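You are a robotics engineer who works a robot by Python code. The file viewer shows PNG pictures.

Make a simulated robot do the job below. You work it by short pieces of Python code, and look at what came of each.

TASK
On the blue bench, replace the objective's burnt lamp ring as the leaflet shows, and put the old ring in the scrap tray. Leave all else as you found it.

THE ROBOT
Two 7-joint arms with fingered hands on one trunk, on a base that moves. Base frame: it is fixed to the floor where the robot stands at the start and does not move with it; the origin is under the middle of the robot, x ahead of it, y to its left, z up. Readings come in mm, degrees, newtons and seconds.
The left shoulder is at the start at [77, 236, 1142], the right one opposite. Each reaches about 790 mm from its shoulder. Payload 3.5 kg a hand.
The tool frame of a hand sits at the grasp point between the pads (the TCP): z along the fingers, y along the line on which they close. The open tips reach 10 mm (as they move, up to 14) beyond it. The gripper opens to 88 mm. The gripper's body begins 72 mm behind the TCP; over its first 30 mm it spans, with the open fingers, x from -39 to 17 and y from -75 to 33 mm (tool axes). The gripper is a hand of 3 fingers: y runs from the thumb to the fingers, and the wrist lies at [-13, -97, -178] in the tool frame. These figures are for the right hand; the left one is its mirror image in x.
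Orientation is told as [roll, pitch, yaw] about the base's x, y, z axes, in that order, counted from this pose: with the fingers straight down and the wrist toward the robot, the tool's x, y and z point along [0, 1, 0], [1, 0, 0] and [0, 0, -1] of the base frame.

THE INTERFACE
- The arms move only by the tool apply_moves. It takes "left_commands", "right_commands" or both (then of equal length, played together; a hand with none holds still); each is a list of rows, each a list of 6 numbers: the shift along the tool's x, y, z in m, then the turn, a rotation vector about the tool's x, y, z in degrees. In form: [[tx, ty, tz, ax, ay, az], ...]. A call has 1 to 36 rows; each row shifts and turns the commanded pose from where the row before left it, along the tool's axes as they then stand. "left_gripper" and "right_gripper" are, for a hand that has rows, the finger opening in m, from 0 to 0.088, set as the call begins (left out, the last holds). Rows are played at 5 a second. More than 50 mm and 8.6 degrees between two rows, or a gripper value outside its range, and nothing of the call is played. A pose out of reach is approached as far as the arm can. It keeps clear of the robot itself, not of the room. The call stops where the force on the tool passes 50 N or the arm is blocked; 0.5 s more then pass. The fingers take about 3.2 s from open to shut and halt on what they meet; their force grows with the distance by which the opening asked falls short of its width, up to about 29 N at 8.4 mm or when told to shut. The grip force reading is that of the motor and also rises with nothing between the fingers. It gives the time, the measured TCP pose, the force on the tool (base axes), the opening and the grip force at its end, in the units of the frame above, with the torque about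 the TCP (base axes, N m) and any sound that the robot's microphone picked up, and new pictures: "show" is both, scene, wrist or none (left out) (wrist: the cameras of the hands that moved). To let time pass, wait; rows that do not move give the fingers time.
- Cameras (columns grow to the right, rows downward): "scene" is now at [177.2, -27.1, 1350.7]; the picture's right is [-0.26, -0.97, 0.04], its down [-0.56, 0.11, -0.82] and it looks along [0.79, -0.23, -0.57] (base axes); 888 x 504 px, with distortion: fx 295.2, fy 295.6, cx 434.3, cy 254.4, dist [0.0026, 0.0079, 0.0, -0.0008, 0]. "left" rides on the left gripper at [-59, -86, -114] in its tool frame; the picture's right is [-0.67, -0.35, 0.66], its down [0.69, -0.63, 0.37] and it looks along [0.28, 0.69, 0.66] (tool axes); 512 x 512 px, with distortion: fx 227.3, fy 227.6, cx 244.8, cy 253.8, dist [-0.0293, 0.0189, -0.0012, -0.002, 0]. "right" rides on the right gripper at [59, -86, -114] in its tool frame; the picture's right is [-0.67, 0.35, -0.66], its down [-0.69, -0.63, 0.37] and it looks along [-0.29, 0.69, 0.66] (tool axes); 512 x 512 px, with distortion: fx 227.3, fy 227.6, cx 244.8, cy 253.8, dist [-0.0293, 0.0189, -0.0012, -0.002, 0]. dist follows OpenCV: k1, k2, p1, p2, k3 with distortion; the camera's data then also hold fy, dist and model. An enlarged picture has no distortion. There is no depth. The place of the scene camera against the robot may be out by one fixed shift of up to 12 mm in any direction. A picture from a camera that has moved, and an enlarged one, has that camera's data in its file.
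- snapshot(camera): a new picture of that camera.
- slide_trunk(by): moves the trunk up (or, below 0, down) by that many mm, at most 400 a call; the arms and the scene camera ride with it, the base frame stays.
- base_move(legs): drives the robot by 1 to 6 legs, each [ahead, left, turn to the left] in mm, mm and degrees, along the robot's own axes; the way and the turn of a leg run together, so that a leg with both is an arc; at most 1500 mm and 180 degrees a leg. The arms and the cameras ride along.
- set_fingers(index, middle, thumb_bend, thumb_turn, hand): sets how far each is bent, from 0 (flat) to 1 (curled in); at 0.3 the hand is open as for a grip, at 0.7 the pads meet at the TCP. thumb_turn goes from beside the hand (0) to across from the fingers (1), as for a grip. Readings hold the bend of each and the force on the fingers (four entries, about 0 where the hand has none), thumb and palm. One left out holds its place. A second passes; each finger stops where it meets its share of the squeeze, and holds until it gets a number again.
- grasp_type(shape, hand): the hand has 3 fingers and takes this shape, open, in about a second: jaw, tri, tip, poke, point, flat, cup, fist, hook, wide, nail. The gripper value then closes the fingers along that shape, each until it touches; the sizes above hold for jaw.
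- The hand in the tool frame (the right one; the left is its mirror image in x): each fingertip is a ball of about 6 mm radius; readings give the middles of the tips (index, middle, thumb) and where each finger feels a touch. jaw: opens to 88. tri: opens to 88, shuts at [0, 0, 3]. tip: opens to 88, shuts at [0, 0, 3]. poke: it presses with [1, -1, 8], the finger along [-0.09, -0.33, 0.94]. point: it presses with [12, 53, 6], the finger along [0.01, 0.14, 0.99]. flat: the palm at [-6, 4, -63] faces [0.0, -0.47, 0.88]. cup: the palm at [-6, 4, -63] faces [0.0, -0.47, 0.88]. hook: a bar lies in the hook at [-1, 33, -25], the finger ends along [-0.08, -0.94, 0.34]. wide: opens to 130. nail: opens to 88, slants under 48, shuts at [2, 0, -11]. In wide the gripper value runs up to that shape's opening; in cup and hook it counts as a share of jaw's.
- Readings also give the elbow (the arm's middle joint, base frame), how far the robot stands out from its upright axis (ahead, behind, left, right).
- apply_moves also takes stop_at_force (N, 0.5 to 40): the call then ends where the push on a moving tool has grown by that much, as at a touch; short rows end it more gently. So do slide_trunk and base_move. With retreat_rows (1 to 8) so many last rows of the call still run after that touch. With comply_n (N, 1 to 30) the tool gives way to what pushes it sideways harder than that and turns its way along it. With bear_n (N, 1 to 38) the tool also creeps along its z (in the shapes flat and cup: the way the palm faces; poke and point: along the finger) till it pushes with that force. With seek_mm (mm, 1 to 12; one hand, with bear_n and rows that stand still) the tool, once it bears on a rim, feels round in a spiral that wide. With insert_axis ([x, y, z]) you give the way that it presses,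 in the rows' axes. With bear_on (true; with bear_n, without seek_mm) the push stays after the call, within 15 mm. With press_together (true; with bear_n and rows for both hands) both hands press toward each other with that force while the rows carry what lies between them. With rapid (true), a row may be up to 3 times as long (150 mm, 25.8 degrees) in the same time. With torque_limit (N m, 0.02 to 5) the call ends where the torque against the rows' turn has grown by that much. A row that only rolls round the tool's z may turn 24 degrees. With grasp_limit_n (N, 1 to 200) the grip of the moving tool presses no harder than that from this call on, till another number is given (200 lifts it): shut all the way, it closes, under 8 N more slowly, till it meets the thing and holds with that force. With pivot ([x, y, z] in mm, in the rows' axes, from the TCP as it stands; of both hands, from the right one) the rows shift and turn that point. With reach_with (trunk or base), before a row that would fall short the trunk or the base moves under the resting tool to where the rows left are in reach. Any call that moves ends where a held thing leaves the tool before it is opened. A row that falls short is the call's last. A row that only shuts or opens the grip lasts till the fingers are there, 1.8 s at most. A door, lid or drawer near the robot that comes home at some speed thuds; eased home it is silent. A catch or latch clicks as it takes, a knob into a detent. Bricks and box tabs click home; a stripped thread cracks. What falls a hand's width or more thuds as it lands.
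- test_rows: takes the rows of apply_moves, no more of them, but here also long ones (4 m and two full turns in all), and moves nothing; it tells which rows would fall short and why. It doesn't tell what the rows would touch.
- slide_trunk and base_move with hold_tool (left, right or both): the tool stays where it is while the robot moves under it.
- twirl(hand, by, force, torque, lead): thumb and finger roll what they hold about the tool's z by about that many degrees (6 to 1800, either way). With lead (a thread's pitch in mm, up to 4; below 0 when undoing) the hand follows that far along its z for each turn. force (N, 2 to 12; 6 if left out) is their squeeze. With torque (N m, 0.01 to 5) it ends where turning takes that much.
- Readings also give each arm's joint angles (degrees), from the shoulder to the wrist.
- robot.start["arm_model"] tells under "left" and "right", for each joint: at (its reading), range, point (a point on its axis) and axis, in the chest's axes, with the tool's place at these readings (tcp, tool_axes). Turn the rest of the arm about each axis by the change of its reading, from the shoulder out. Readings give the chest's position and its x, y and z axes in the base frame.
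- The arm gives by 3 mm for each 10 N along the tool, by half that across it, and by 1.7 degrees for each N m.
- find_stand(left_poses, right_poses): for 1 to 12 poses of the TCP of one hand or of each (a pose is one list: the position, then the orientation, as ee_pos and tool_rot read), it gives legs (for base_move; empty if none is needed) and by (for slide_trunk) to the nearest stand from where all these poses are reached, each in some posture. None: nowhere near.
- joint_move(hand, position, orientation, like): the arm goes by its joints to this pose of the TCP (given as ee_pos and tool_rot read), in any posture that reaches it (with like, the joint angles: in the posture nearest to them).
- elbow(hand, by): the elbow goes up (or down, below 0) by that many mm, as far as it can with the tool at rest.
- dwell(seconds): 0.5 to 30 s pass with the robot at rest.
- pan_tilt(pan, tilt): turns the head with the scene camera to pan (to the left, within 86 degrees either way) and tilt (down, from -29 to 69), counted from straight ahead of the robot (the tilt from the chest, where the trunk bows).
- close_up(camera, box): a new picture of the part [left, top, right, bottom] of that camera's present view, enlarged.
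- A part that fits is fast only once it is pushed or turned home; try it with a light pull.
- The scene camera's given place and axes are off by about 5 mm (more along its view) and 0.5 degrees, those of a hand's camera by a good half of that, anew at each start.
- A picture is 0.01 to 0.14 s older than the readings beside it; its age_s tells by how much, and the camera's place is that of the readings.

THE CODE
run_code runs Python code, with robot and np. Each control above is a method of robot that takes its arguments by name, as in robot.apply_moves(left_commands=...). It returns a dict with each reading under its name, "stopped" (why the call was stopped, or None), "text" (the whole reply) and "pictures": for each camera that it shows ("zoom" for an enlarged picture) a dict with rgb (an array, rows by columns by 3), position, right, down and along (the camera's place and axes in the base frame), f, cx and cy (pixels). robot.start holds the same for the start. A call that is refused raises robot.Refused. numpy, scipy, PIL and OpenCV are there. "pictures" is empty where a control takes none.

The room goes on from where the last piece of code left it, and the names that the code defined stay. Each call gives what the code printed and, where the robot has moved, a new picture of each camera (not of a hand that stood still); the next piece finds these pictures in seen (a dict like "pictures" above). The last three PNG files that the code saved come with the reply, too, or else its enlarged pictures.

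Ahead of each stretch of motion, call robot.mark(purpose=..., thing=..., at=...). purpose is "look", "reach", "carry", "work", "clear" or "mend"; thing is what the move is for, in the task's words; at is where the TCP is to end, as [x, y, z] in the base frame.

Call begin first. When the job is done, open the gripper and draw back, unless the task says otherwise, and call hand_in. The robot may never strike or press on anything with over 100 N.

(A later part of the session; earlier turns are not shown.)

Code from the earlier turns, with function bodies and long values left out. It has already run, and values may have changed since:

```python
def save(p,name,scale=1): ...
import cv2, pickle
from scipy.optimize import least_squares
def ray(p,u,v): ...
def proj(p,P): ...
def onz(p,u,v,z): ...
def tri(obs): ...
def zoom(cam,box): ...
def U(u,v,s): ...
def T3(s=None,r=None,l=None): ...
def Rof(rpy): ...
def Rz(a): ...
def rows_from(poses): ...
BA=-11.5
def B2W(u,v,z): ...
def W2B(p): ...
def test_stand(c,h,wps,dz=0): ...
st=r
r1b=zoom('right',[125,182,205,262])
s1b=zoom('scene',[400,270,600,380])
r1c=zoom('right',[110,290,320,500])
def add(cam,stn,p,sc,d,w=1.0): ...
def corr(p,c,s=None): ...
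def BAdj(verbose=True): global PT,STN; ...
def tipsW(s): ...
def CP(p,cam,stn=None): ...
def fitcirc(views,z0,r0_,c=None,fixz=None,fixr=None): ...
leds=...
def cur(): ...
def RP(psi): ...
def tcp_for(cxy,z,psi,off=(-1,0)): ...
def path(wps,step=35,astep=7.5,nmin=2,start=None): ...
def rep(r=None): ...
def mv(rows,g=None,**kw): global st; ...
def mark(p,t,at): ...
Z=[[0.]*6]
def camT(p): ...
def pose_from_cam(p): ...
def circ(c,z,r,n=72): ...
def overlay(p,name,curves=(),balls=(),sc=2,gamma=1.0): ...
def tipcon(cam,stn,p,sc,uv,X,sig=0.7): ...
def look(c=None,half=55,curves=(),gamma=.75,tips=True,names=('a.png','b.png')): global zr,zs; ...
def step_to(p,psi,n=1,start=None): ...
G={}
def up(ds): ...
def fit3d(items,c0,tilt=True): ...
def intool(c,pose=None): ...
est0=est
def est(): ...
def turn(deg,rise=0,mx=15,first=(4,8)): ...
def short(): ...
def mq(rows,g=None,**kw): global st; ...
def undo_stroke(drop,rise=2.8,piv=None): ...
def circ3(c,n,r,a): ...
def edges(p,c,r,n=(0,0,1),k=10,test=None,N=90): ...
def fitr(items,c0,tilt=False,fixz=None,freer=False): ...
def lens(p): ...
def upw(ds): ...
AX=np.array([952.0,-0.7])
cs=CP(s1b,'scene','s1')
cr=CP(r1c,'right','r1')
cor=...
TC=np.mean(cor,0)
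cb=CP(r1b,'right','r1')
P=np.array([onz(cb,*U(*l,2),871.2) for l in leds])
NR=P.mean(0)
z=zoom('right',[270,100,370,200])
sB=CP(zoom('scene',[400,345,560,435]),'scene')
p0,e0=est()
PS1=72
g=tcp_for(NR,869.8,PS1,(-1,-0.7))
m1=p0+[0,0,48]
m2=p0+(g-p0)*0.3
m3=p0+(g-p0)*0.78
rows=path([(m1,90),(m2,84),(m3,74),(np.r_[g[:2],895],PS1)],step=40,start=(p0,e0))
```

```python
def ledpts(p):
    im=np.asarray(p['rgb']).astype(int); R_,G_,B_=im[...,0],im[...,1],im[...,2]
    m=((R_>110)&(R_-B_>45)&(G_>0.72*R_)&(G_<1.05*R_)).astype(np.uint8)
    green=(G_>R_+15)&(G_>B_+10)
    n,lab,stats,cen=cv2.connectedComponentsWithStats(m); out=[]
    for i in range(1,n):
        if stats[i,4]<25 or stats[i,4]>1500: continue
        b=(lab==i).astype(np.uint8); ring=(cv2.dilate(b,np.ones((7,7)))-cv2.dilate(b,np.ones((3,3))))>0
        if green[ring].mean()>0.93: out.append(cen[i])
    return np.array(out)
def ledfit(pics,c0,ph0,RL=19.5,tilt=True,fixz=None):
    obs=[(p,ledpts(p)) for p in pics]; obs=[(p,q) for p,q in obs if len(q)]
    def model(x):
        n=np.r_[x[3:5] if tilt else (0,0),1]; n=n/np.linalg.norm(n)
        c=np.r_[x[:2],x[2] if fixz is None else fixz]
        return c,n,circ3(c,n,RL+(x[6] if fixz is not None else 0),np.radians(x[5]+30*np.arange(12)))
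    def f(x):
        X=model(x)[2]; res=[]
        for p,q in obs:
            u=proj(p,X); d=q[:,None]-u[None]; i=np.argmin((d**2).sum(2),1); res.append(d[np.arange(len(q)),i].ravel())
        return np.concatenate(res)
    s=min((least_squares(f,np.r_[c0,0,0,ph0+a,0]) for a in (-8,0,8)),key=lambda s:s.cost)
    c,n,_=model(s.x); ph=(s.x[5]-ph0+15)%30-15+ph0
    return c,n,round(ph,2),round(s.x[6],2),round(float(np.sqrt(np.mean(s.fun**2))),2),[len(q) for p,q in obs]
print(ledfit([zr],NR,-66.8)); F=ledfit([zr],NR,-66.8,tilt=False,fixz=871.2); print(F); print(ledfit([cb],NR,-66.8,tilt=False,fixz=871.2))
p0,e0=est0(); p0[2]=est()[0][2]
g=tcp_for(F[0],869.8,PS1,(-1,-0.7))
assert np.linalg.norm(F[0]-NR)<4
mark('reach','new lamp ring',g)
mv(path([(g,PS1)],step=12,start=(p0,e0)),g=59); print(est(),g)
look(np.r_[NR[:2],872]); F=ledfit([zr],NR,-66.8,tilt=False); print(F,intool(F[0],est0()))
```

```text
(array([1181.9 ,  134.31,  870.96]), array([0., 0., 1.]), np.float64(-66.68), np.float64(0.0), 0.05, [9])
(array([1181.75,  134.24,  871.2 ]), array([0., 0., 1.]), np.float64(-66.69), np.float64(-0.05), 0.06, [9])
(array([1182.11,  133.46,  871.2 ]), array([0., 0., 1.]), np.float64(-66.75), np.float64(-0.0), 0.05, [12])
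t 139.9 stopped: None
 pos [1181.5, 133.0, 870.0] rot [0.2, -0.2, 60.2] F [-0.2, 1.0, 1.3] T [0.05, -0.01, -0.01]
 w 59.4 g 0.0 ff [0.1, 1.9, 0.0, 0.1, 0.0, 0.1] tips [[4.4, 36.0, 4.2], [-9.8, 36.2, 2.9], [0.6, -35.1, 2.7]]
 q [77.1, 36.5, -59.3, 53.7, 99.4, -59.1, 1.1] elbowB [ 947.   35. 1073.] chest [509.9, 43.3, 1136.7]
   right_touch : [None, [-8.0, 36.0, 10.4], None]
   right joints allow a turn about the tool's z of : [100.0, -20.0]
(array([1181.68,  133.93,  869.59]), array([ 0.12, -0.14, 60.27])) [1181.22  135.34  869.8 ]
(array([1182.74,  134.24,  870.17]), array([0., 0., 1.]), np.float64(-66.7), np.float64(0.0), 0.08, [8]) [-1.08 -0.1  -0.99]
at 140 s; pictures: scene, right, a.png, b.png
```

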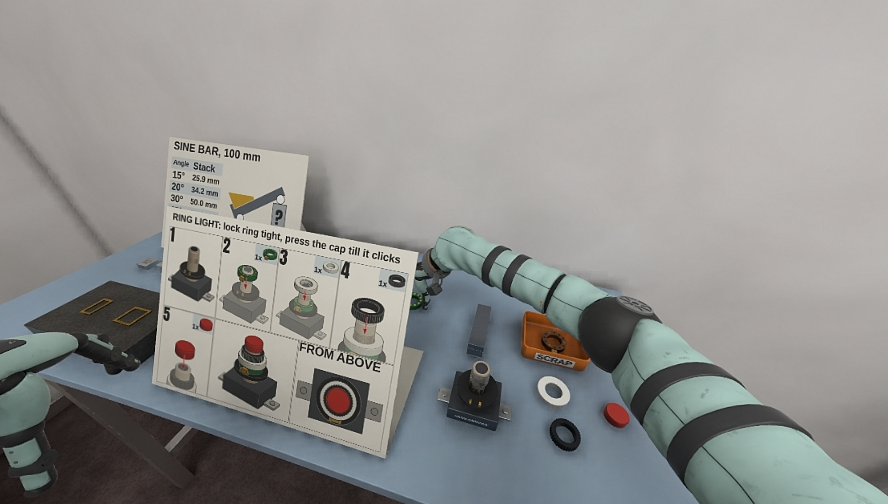

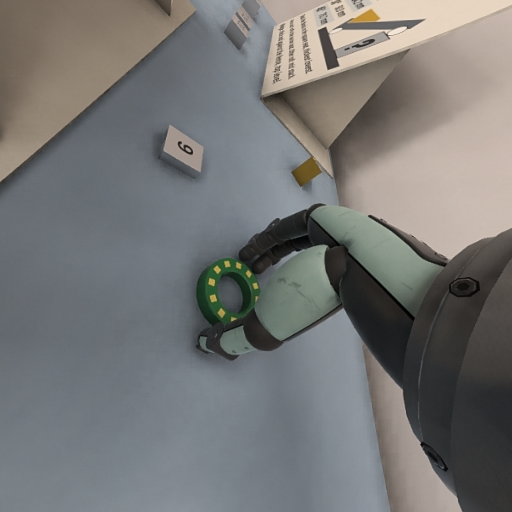

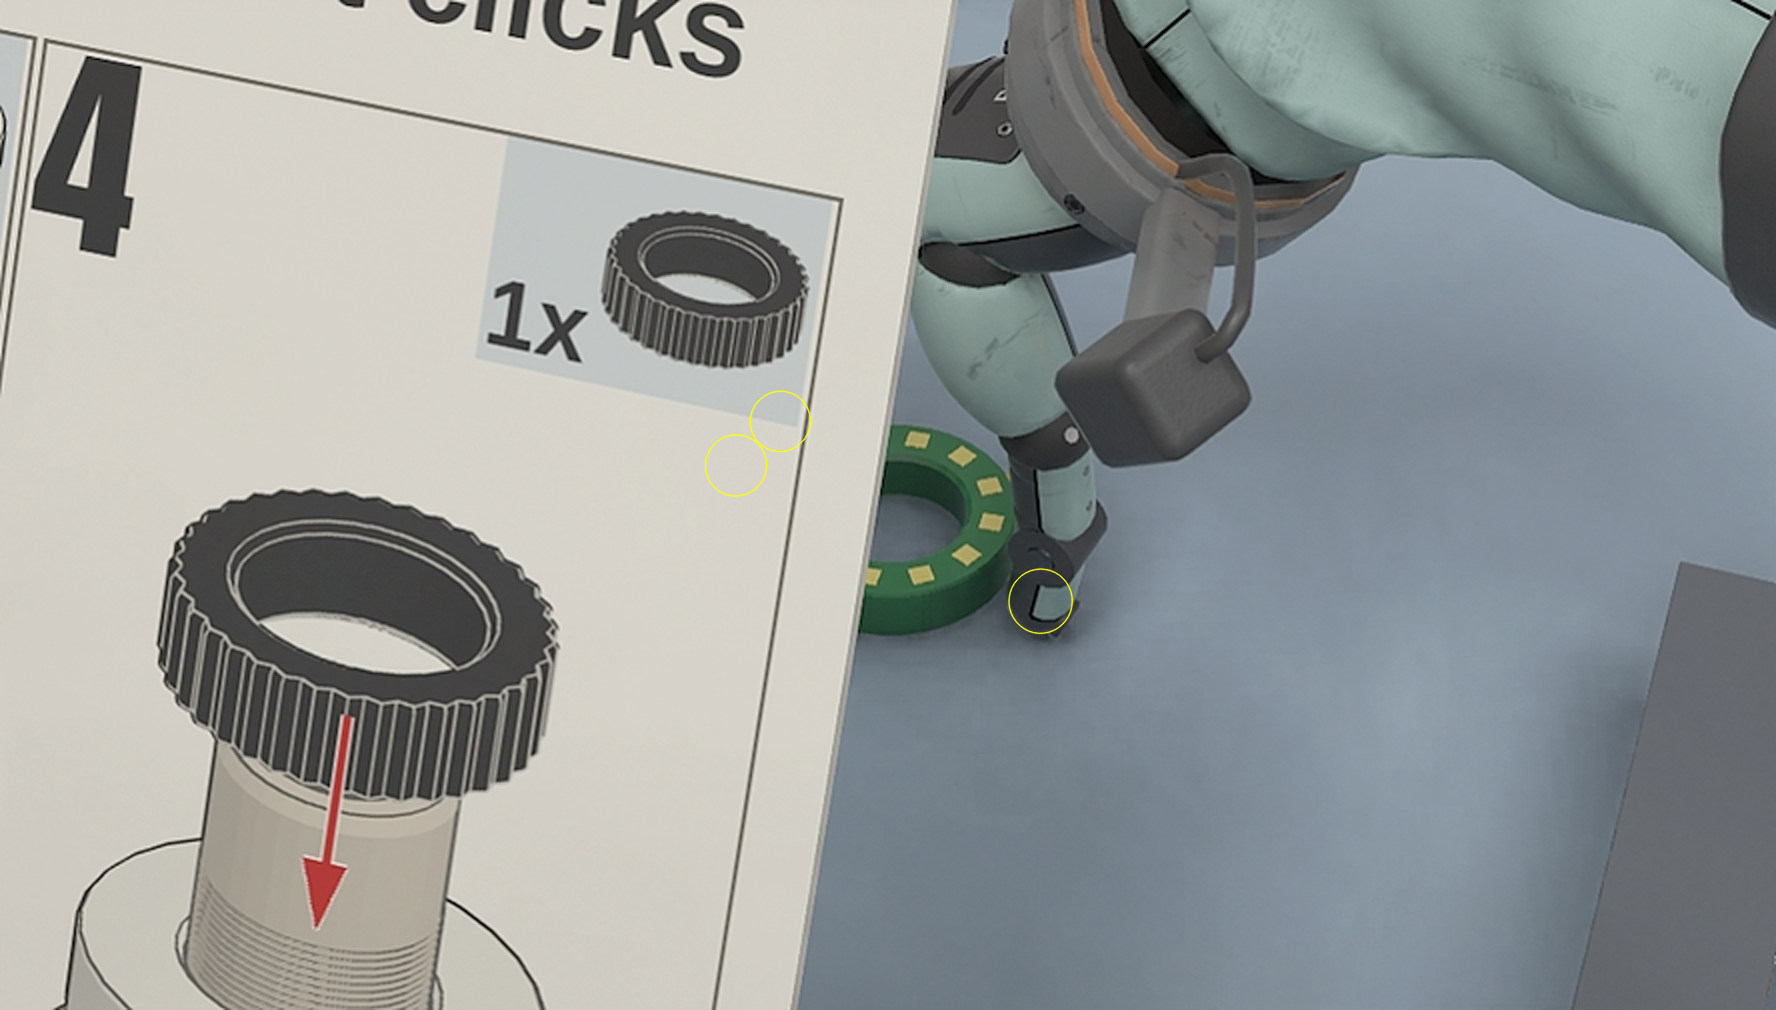

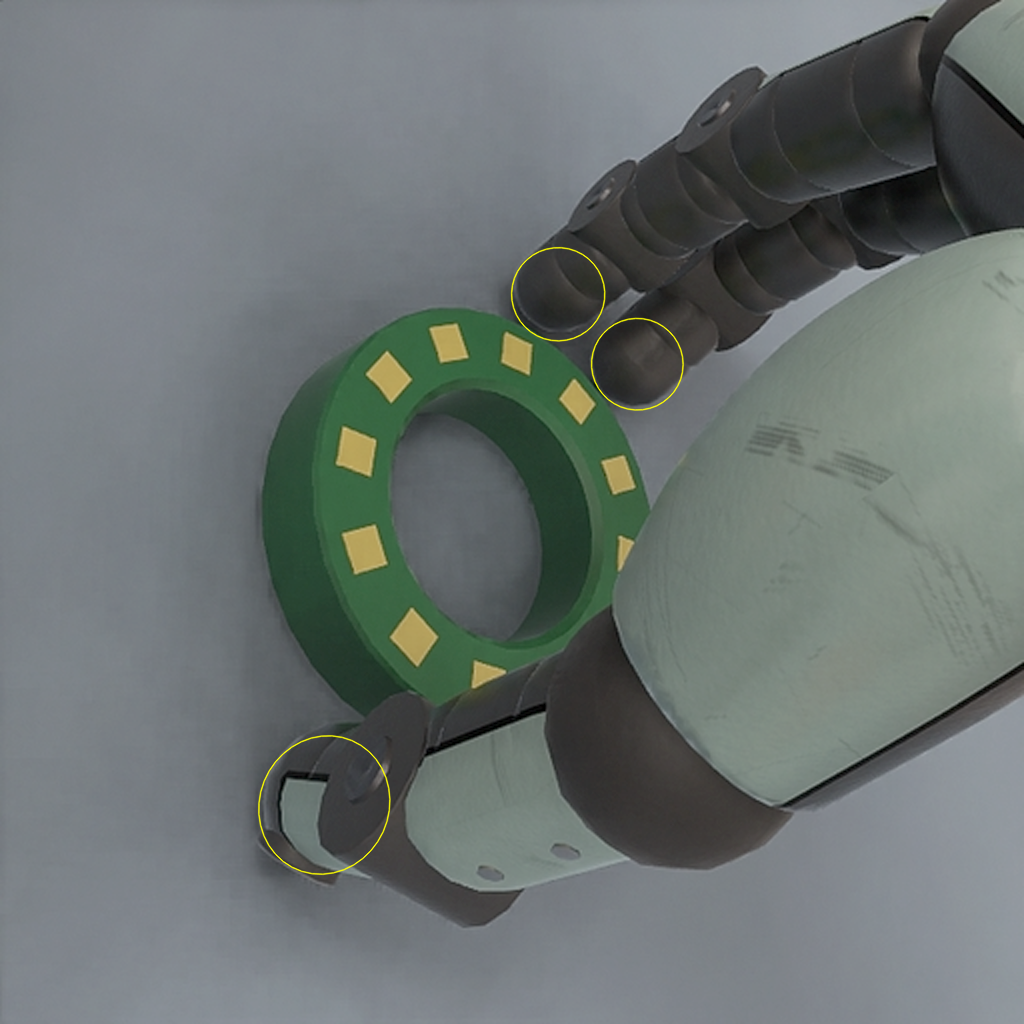

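```python
mv(up([0.7])+Z*7,g=0,grasp_limit_n=10)
look(np.r_[NR[:2],872],names=('c.png','d.png')); F=ledfit([zr],NR,-66.8); cT=intool(F[0],est0()); print(F,cT)
assert st['right_grasp_force']>6 and st['right_gripper_width']>35
p0,e0=est(); PS2=60
g=tcp_for(AX,980,PS2,cT[:2])
mark('carry','new lamp ring',tcp_for(AX,921,20,cT[:2]))
rows=path([(p0+[0,-2,35],PS1),(B2W(1095,270,950),70),(B2W(1020,195,985),66),(g+[15,-3,6],PS2+1),(g,PS2)],step=38,start=(p0,e0))
print(robot.test_rows(right_commands=rows)['text'])
mv(rows); print(est(),g)
look(np.r_[AX,968])
ph=-66.7+est()[1][2]-e0[2]
for pics in ([zr],[zs]):
    F=ledfit(pics,np.r_[AX,981],ph); print(F,intool(F[0],est0()))
print(lens(zr),lens(zs))
```

```text
t 142.7 stopped: None
 pos [1181.7, 132.9, 870.0] rot [-0.1, 0.2, 60.4] F [0.4, 1.4, 1.7] T [0.04, 0.02, 0.01]
 w 40.3 g 10.0 ff [7.6, 3.5, 0.0, 0.0, 9.1, 0.0] tips [[5.2, 27.6, 2.9], [-9.8, 25.8, 2.7], [-0.9, -27.0, 3.2]]
 q [77.3, 36.3, -59.5, 53.5, 99.3, -59.4, 1.3] elbowB [ 947.   35. 1072.] chest [509.9, 43.5, 1136.6]
   left_mean force : [0.14, -0.1, -0.29]
   right_mean force : [0.14, 0.67, 2.34]
   right_touch : [[5.2, 25.6, 4.9], [-8.5, 21.5, 2.8], [0.5, -23.0, 3.4]]
   right joints allow a turn about the tool's z of : [100.0, -20.0]
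(array([1182.63,  135.61,  870.59]), array([ 0., -0.,  1.]), np.float64(-67.94), np.float64(0.0), 0.07, [7]) [-0.67  1.   -1.13]
every row is in reach
right fingertips at the last pose, as now bent (base frame): [[964.0, 22.0, 977.0], [975.0, 12.0, 977.0], [932.0, -21.0, 977.0]]
t 145.9 stopped: None
 pos [949.7, -1.4, 978.3] rot [-0.1, -0.2, 48.6] F [-0.1, -0.1, -0.3] T [0.02, 0.04, -0.01]
 w 39.8 g 9.8 ff [6.1, 3.5, 0.0, 0.0, 9.3, 0.0] tips [[5.2, 27.6, 2.9], [-9.9, 25.2, 2.9], [-0.9, -27.0, 3.2]]
 q [71.9, 84.6, -57.2, 137.7, 87.1, -70.2, 68.0] elbowB [ 915. -193. 1175.] chest [509.2, 41.9, 1136.3]
   right_touch : [[3.7, 22.2, 3.7], [-7.9, 22.1, 2.9], [0.7, -24.1, 2.2]]
   right joints allow a turn about the tool's z of : [70.0, -110.0]
(array([950.04,  -1.52, 978.41]), array([-0.09, -0.18, 48.66])) [950.84  -1.01 980.  ]
(array([951.37,  -1.47, 979.64]), array([-0.  , -0.01,  1.  ]), np.float64(-79.75), np.float64(0.0), 0.05, [7]) [-0.64  0.79 -1.11]
(array([951.82,  -1.21, 979.  ]), array([-0.01, -0.01,  1.  ]), np.float64(-79.78), np.float64(0.0), 0.05, [12]) [-0.81  1.28 -0.47]
(array([952.29,  -1.39, 960.4 ]), array([0., 0., 1.]), 0.03, 0.04, 53) (array([954.54,  -3.21, 960.4 ]), array([0., 0., 1.]), -1.41, 0.48, 36)
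at 146 s; pictures: scene, right, d.png, a.png, b.png
```

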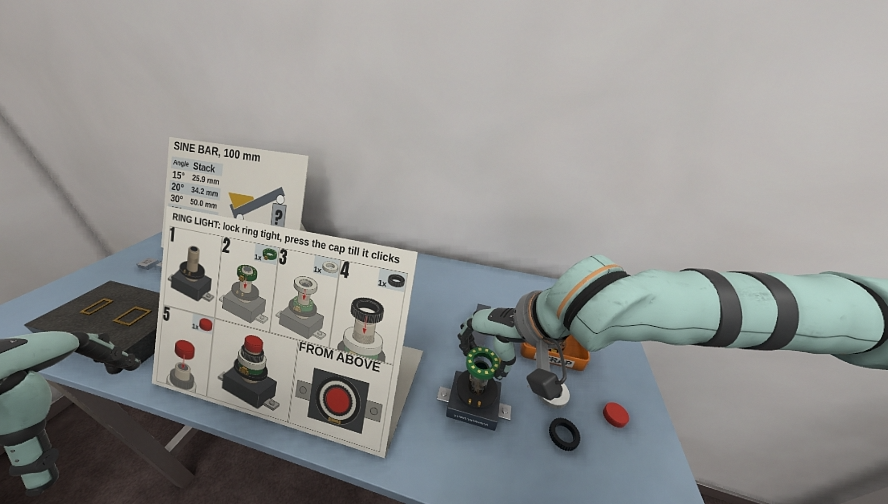

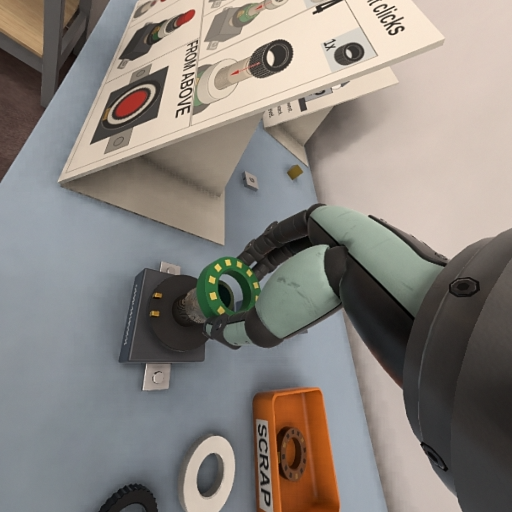

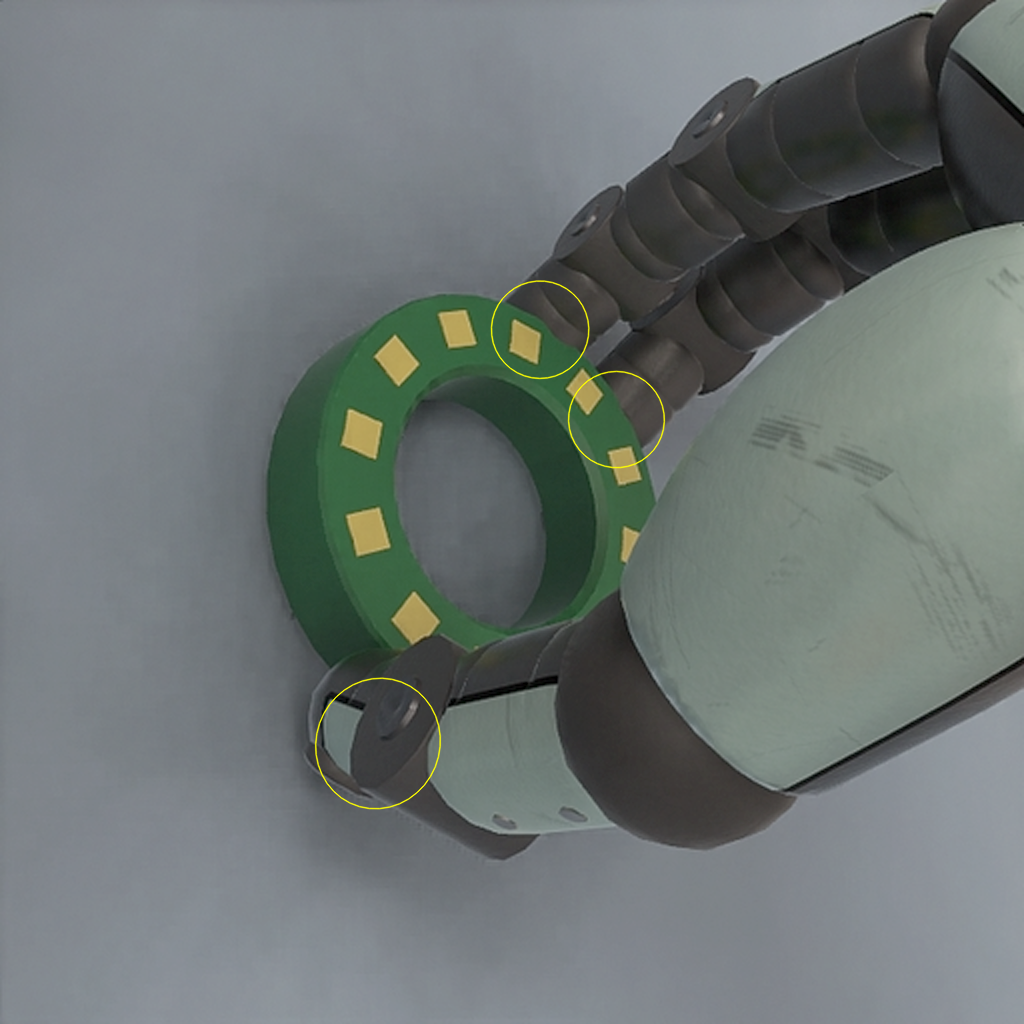

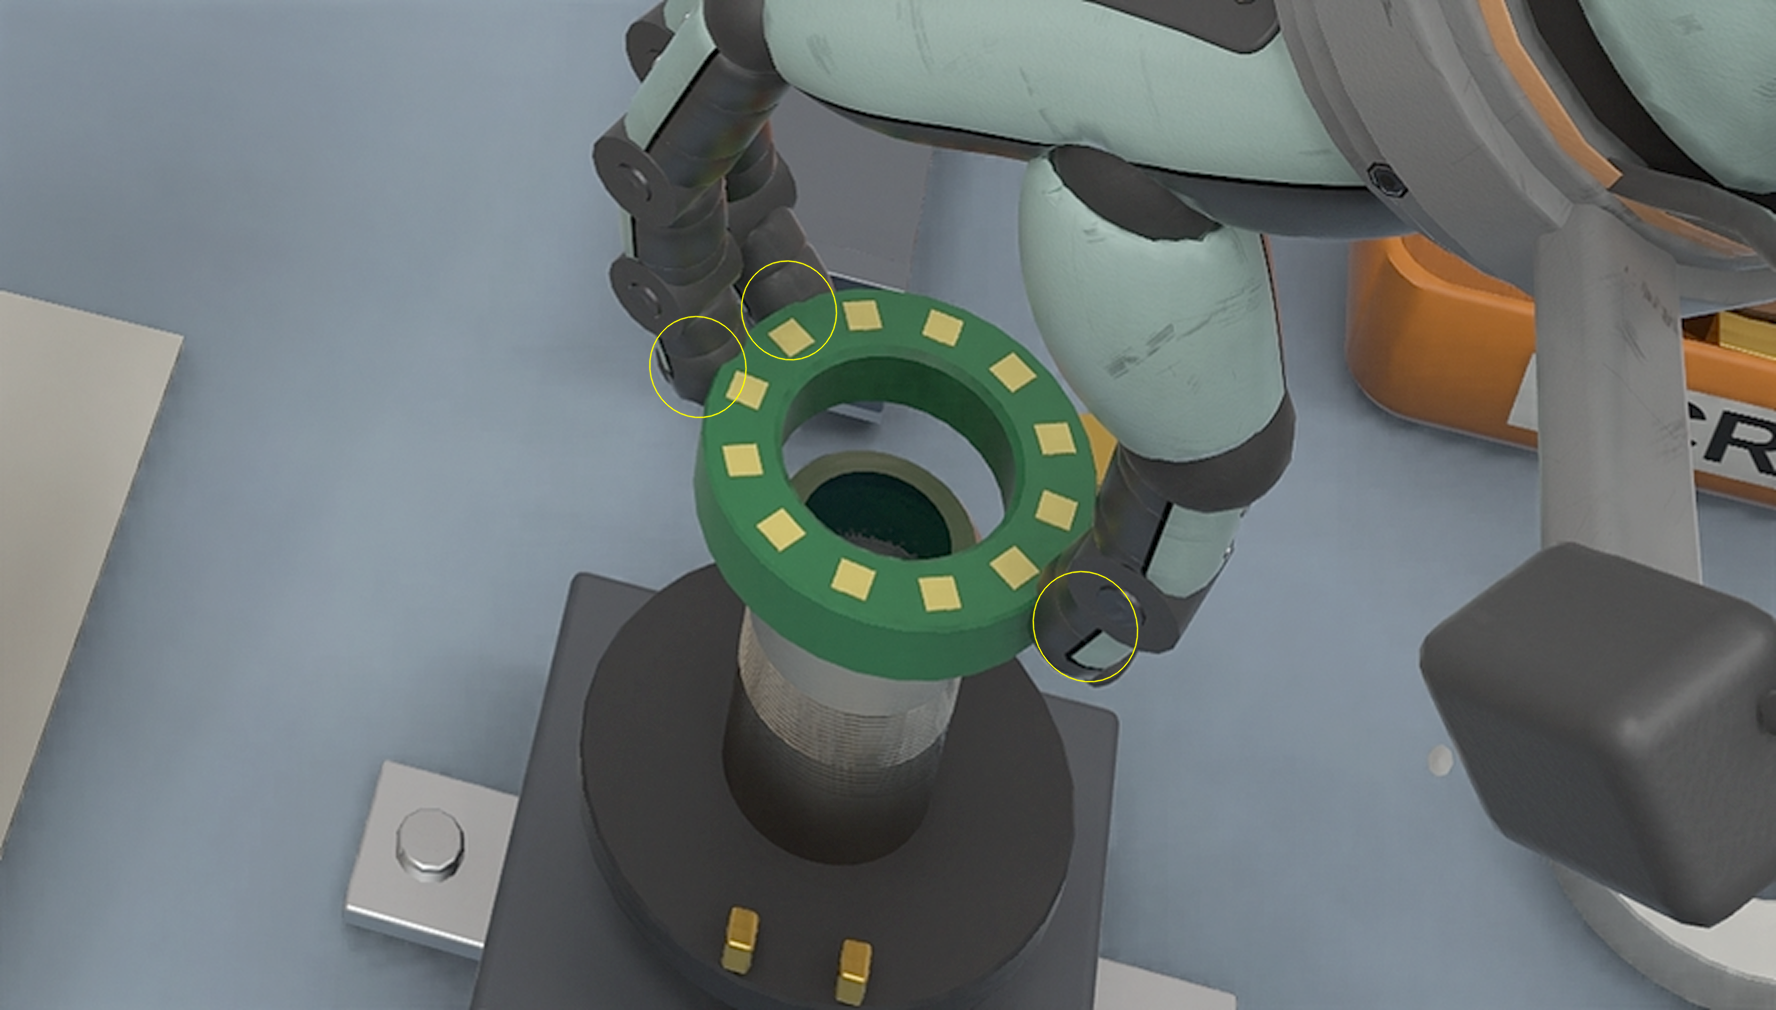

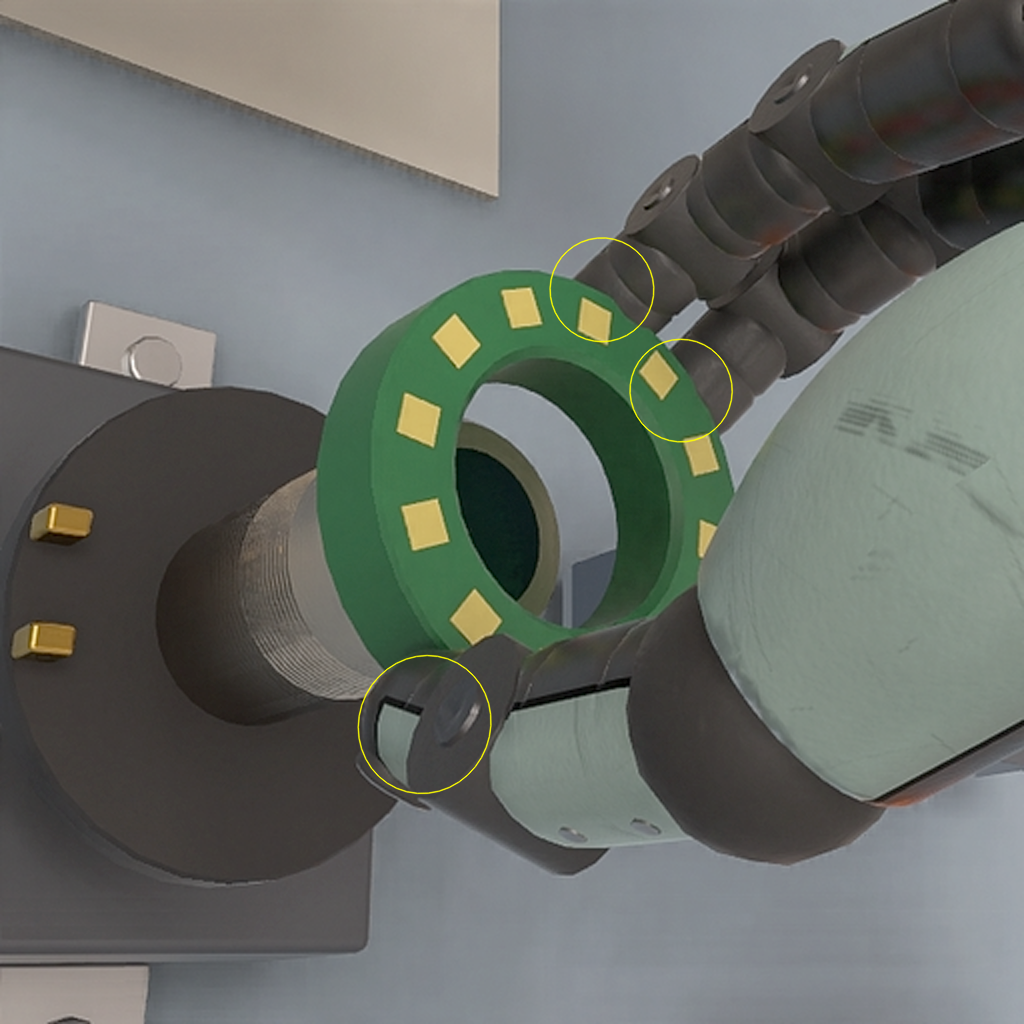

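```python
def wrows(ds):
    Rm=Rof(est()[1]); return [[*(float(x) for x in Rm.T@np.array(d,float)/1000),0,0,0] for d in ds]
mark('carry','new lamp ring',tcp_for(AX,920,PS2,cT[:2]))
mv(wrows([(0.8,0.3,-2.5),(0,0,-3),(0,0,-3),(0,0,-3),(0,0,-3.5)]+[(0,0,-5)]*8+[(0,0,-2),(0,0,-1.5),(0,0,-1.5),(0,0,-1)]),stop_at_force=4); print(est())
look(np.r_[AX,930])
for pics in ([zr],[zs]):
    try: F=ledfit(pics,np.r_[AX,est()[0][2]+1],-79.8); print(F,intool(F[0],est0()))
    except Exception as e: print(e)
```

```text
t 150.1 stopped: stopped in row 17 (right hand): the force on the tool changed by as much as was asked; the commanded pose now lies on the row's line, as far along as the tool got
 pos [951.1, -0.6, 920.4] rot [-0.1, -0.1, 48.6] F [1.6, -0.5, 1.8] T [-0.02, 0.05, 0.01]
 w 39.5 g 9.7 ff [5.9, 3.8, 0.1, 0.0, 11.3, 0.0] tips [[5.2, 27.6, 2.9], [-10.3, 26.3, 3.8], [-0.9, -27.0, 3.2]]
 q [63.3, 80.4, -60.2, 136.5, 73.3, -66.8, 69.4] elbowB [ 919. -186. 1138.] chest [509.2, 41.8, 1136.3]
   right_touch : [[5.1, 23.6, 2.4], [-8.5, 22.4, 2.3], [1.0, -24.1, 4.2]]
   right joints allow a turn about the tool's z of : [60.0, -140.0]
   stopped in row 17 (right hand) : the force on the tool changed by as much as was asked; the commanded pose now lies on the row's line, as far along as the tool got
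(array([950.94,  -0.85, 919.98]), array([-0.07, -0.09, 48.66]))
(array([952.08,  -1.01, 920.59]), array([ 0., -0.,  1.]), np.float64(-78.85), np.float64(0.0), 0.05, [4]) [-0.92  0.93 -1.04]
(array([952.94,  -0.7 , 920.56]), array([-0., -0.,  1.]), np.float64(-78.94), np.float64(0.0), 0.04, [6]) [-1.36  1.72 -1.  ]
at 150 s; pictures: scene, right, a.png, b.png
```

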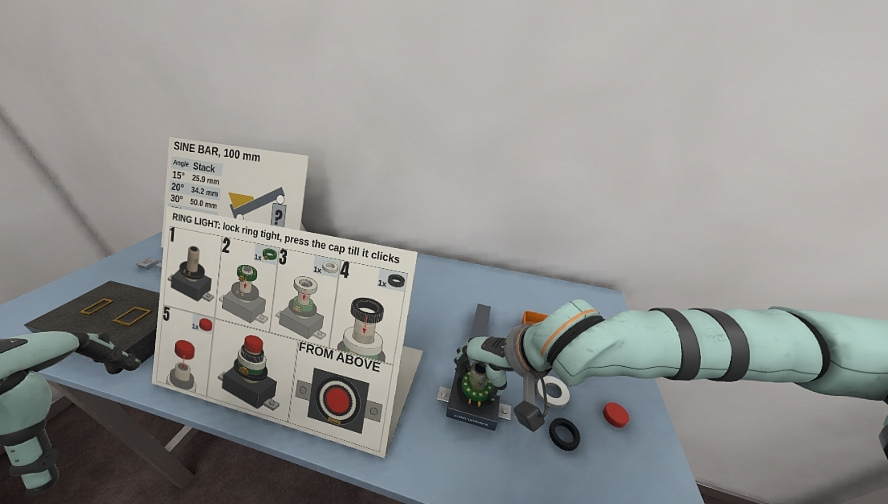

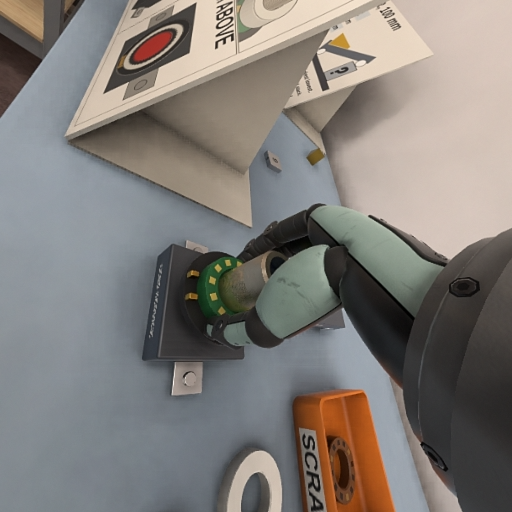

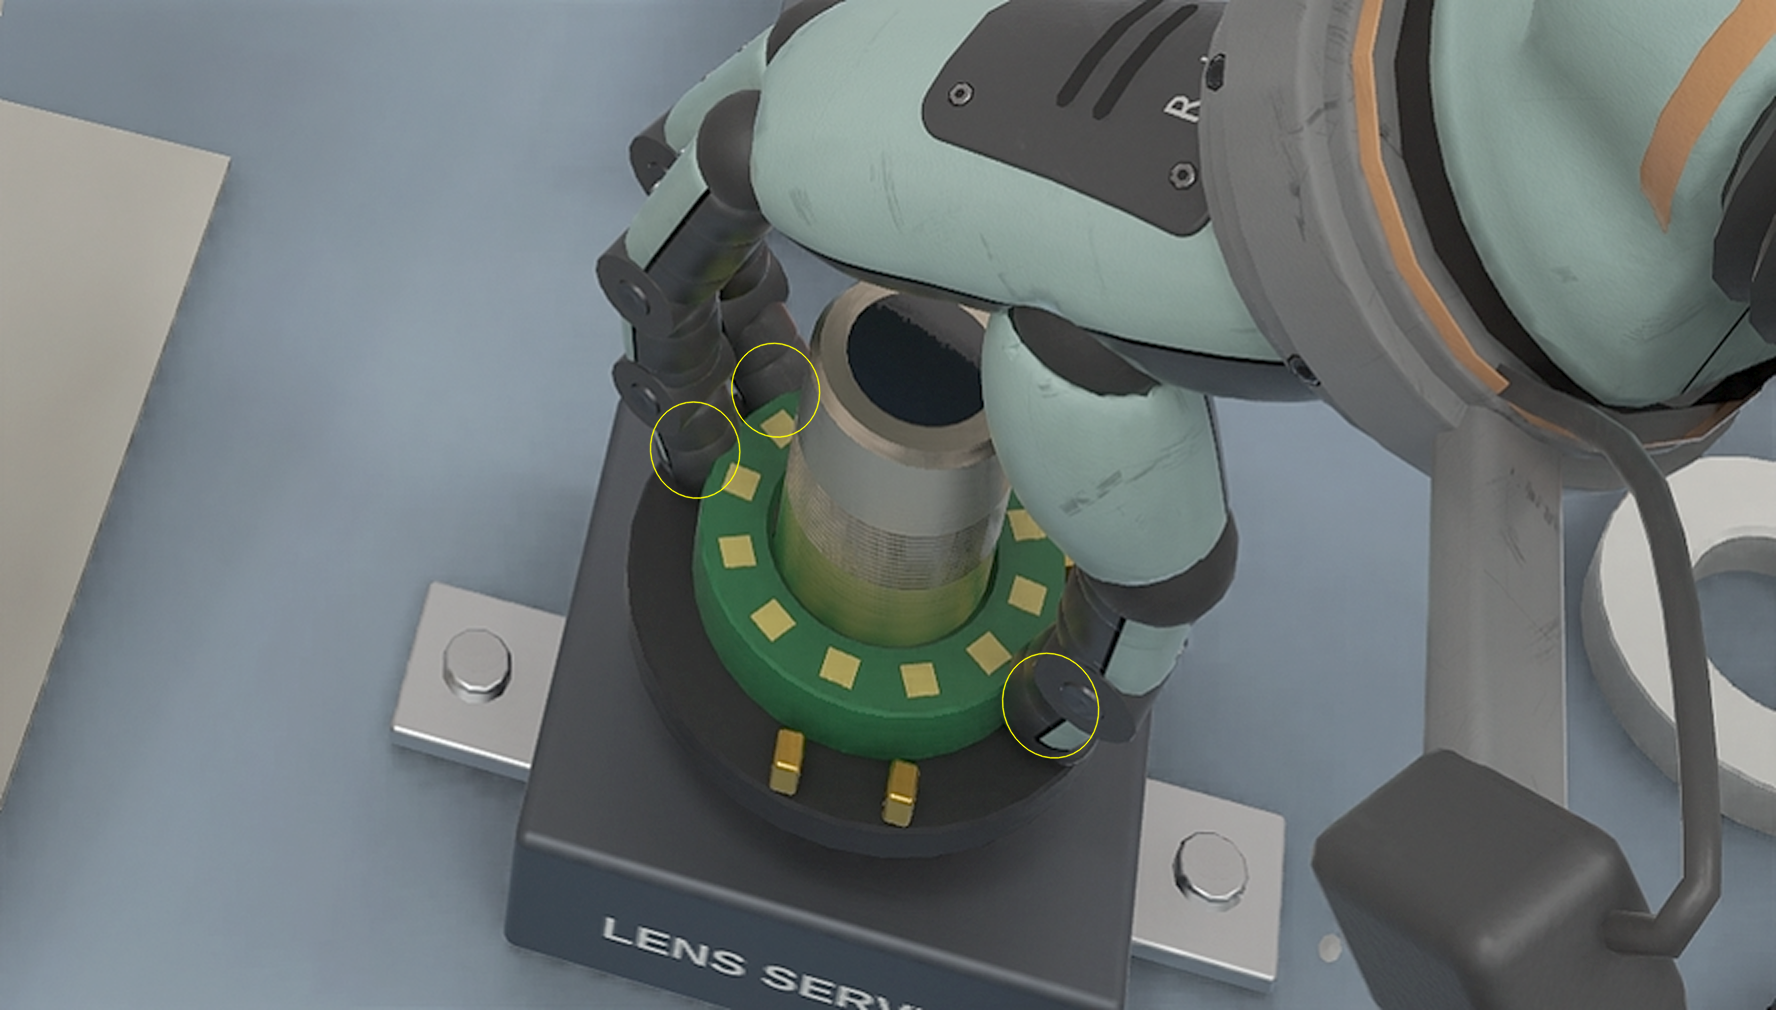

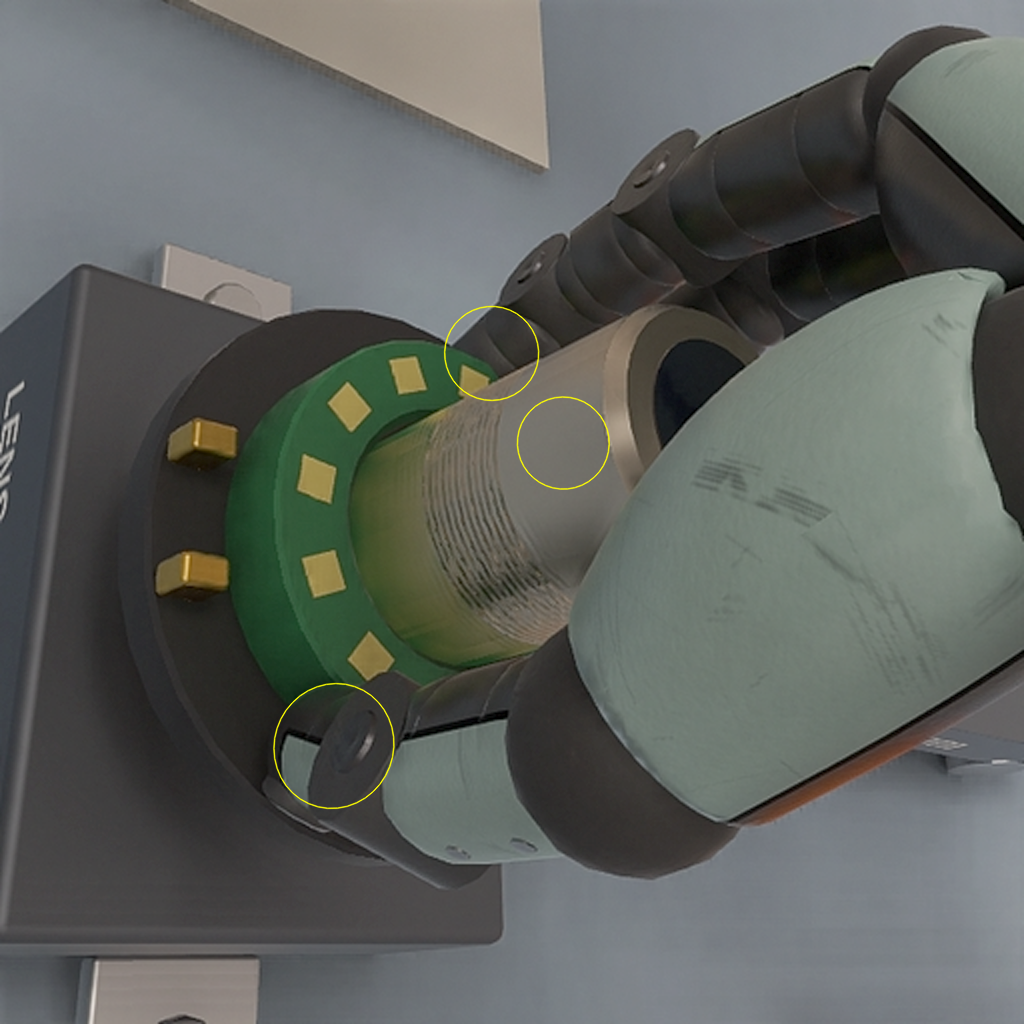

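```python
mark('work','new lamp ring',tcp_for(AX,921,38))
PV=[-0.8,0.6,0]
mv([[0,0,-.0008,0,0,6],[0,0,-.0002,0,0,8],[0,0,0,0,0,5],[0,0,0,0,0,3]],pivot=PV); print(est())
mq(Z,g=75)
p0,e0=est(); g=tcp_for(AX+[0.2,0.1],920.4,128,(-1,-0.3))
mark('reach','new lamp ring',g)
# a pure turn about the point that takes the TCP from p0 to g
dpsi=128+BA-e0[2]; M=Rz(dpsi)[:2,:2]; c=np.linalg.solve(np.eye(2)-M,g[:2]-M@p0[:2]); pv=intool(np.r_[c,p0[2]]); print(dpsi,pv)
mv(turn(dpsi,g[2]-p0[2],mx=17,first=(7,)),pivot=[float(pv[0]),float(pv[1]),0]); print(est(),g)
look(np.r_[AX,925])
for pics in ([zr],[zs]):
    try: F=ledfit(pics,np.r_[AX,920.6],-101,tilt=False); print(F,intool(F[0],est0()))
    except Exception as e: print(e)
```

```text
t 151.3 stopped: None
 pos [951.4, -0.8, 921.6] rot [0.1, -0.1, 26.3] F [0.3, -3.4, -0.9] T [-0.03, 0.02, 0.03]
 w 39.3 g 9.6 ff [5.8, 3.8, 0.0, 0.0, 9.9, 0.0] tips [[5.2, 27.6, 2.9], [-10.1, 24.9, 2.7], [-0.9, -27.0, 3.2]]
 q [66.9, 74.5, -62.7, 139.8, 72.4, -90.5, 105.3] elbowB [ 934. -161. 1125.] chest [509.4, 41.4, 1136.2]
   right_touch : [[4.9, 22.2, 2.4], [-7.9, 21.4, 2.0], [1.2, -22.7, 2.7]]
   right joints allow a turn about the tool's z of : [40.0, -160.0]
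(array([951.47,  -0.39, 921.36]), array([ 0.15, -0.15, 26.41]))
  t 152.6 None [951.15  -0.01 921.25] F [0.51, -0.74, -0.4] Tz 0.0 w 76.8 g 0.1 
89.95403730959566 [-0.51  0.18 -0.  ]
t 154.7 stopped: None
 pos [950.6, -1.1, 920.7] rot [-0.2, -0.1, 116.6] F [0.1, -0.7, -0.1] T [0.01, 0.04, -0.01]
 w 76.9 g 0.1 ff [0.0, 0.0, 0.0, 0.0, 0.0, 0.0] tips [[5.3, 44.4, 4.7], [-9.4, 43.4, 3.2], [0.2, -44.9, 2.2]]
 q [64.8, 74.2, -57.5, 112.4, 134.7, -72.5, -34.3] elbowB [ 930. -163. 1121.] chest [509.2, 41.8, 1136.3]
   right joints allow a turn about the tool's z of : [130.0, -70.0]
(array([950.64,  -1.74, 920.04]), array([ -0.18,  -0.1 , 116.59])) [951.17  -0.78 920.4 ]
(array([953.11,  -0.08, 919.93]), array([0., 0., 1.]), np.float64(-103.46), np.float64(0.0), 0.07, [5]) [-3.2   0.98 -0.54]
(array([953.47,  -0.67, 920.08]), array([0., 0., 1.]), np.float64(-103.4), np.float64(0.0), 0.06, [5]) [-3.26  0.29 -0.69]
at 155 s; pictures: scene, right, a.png, b.png
```

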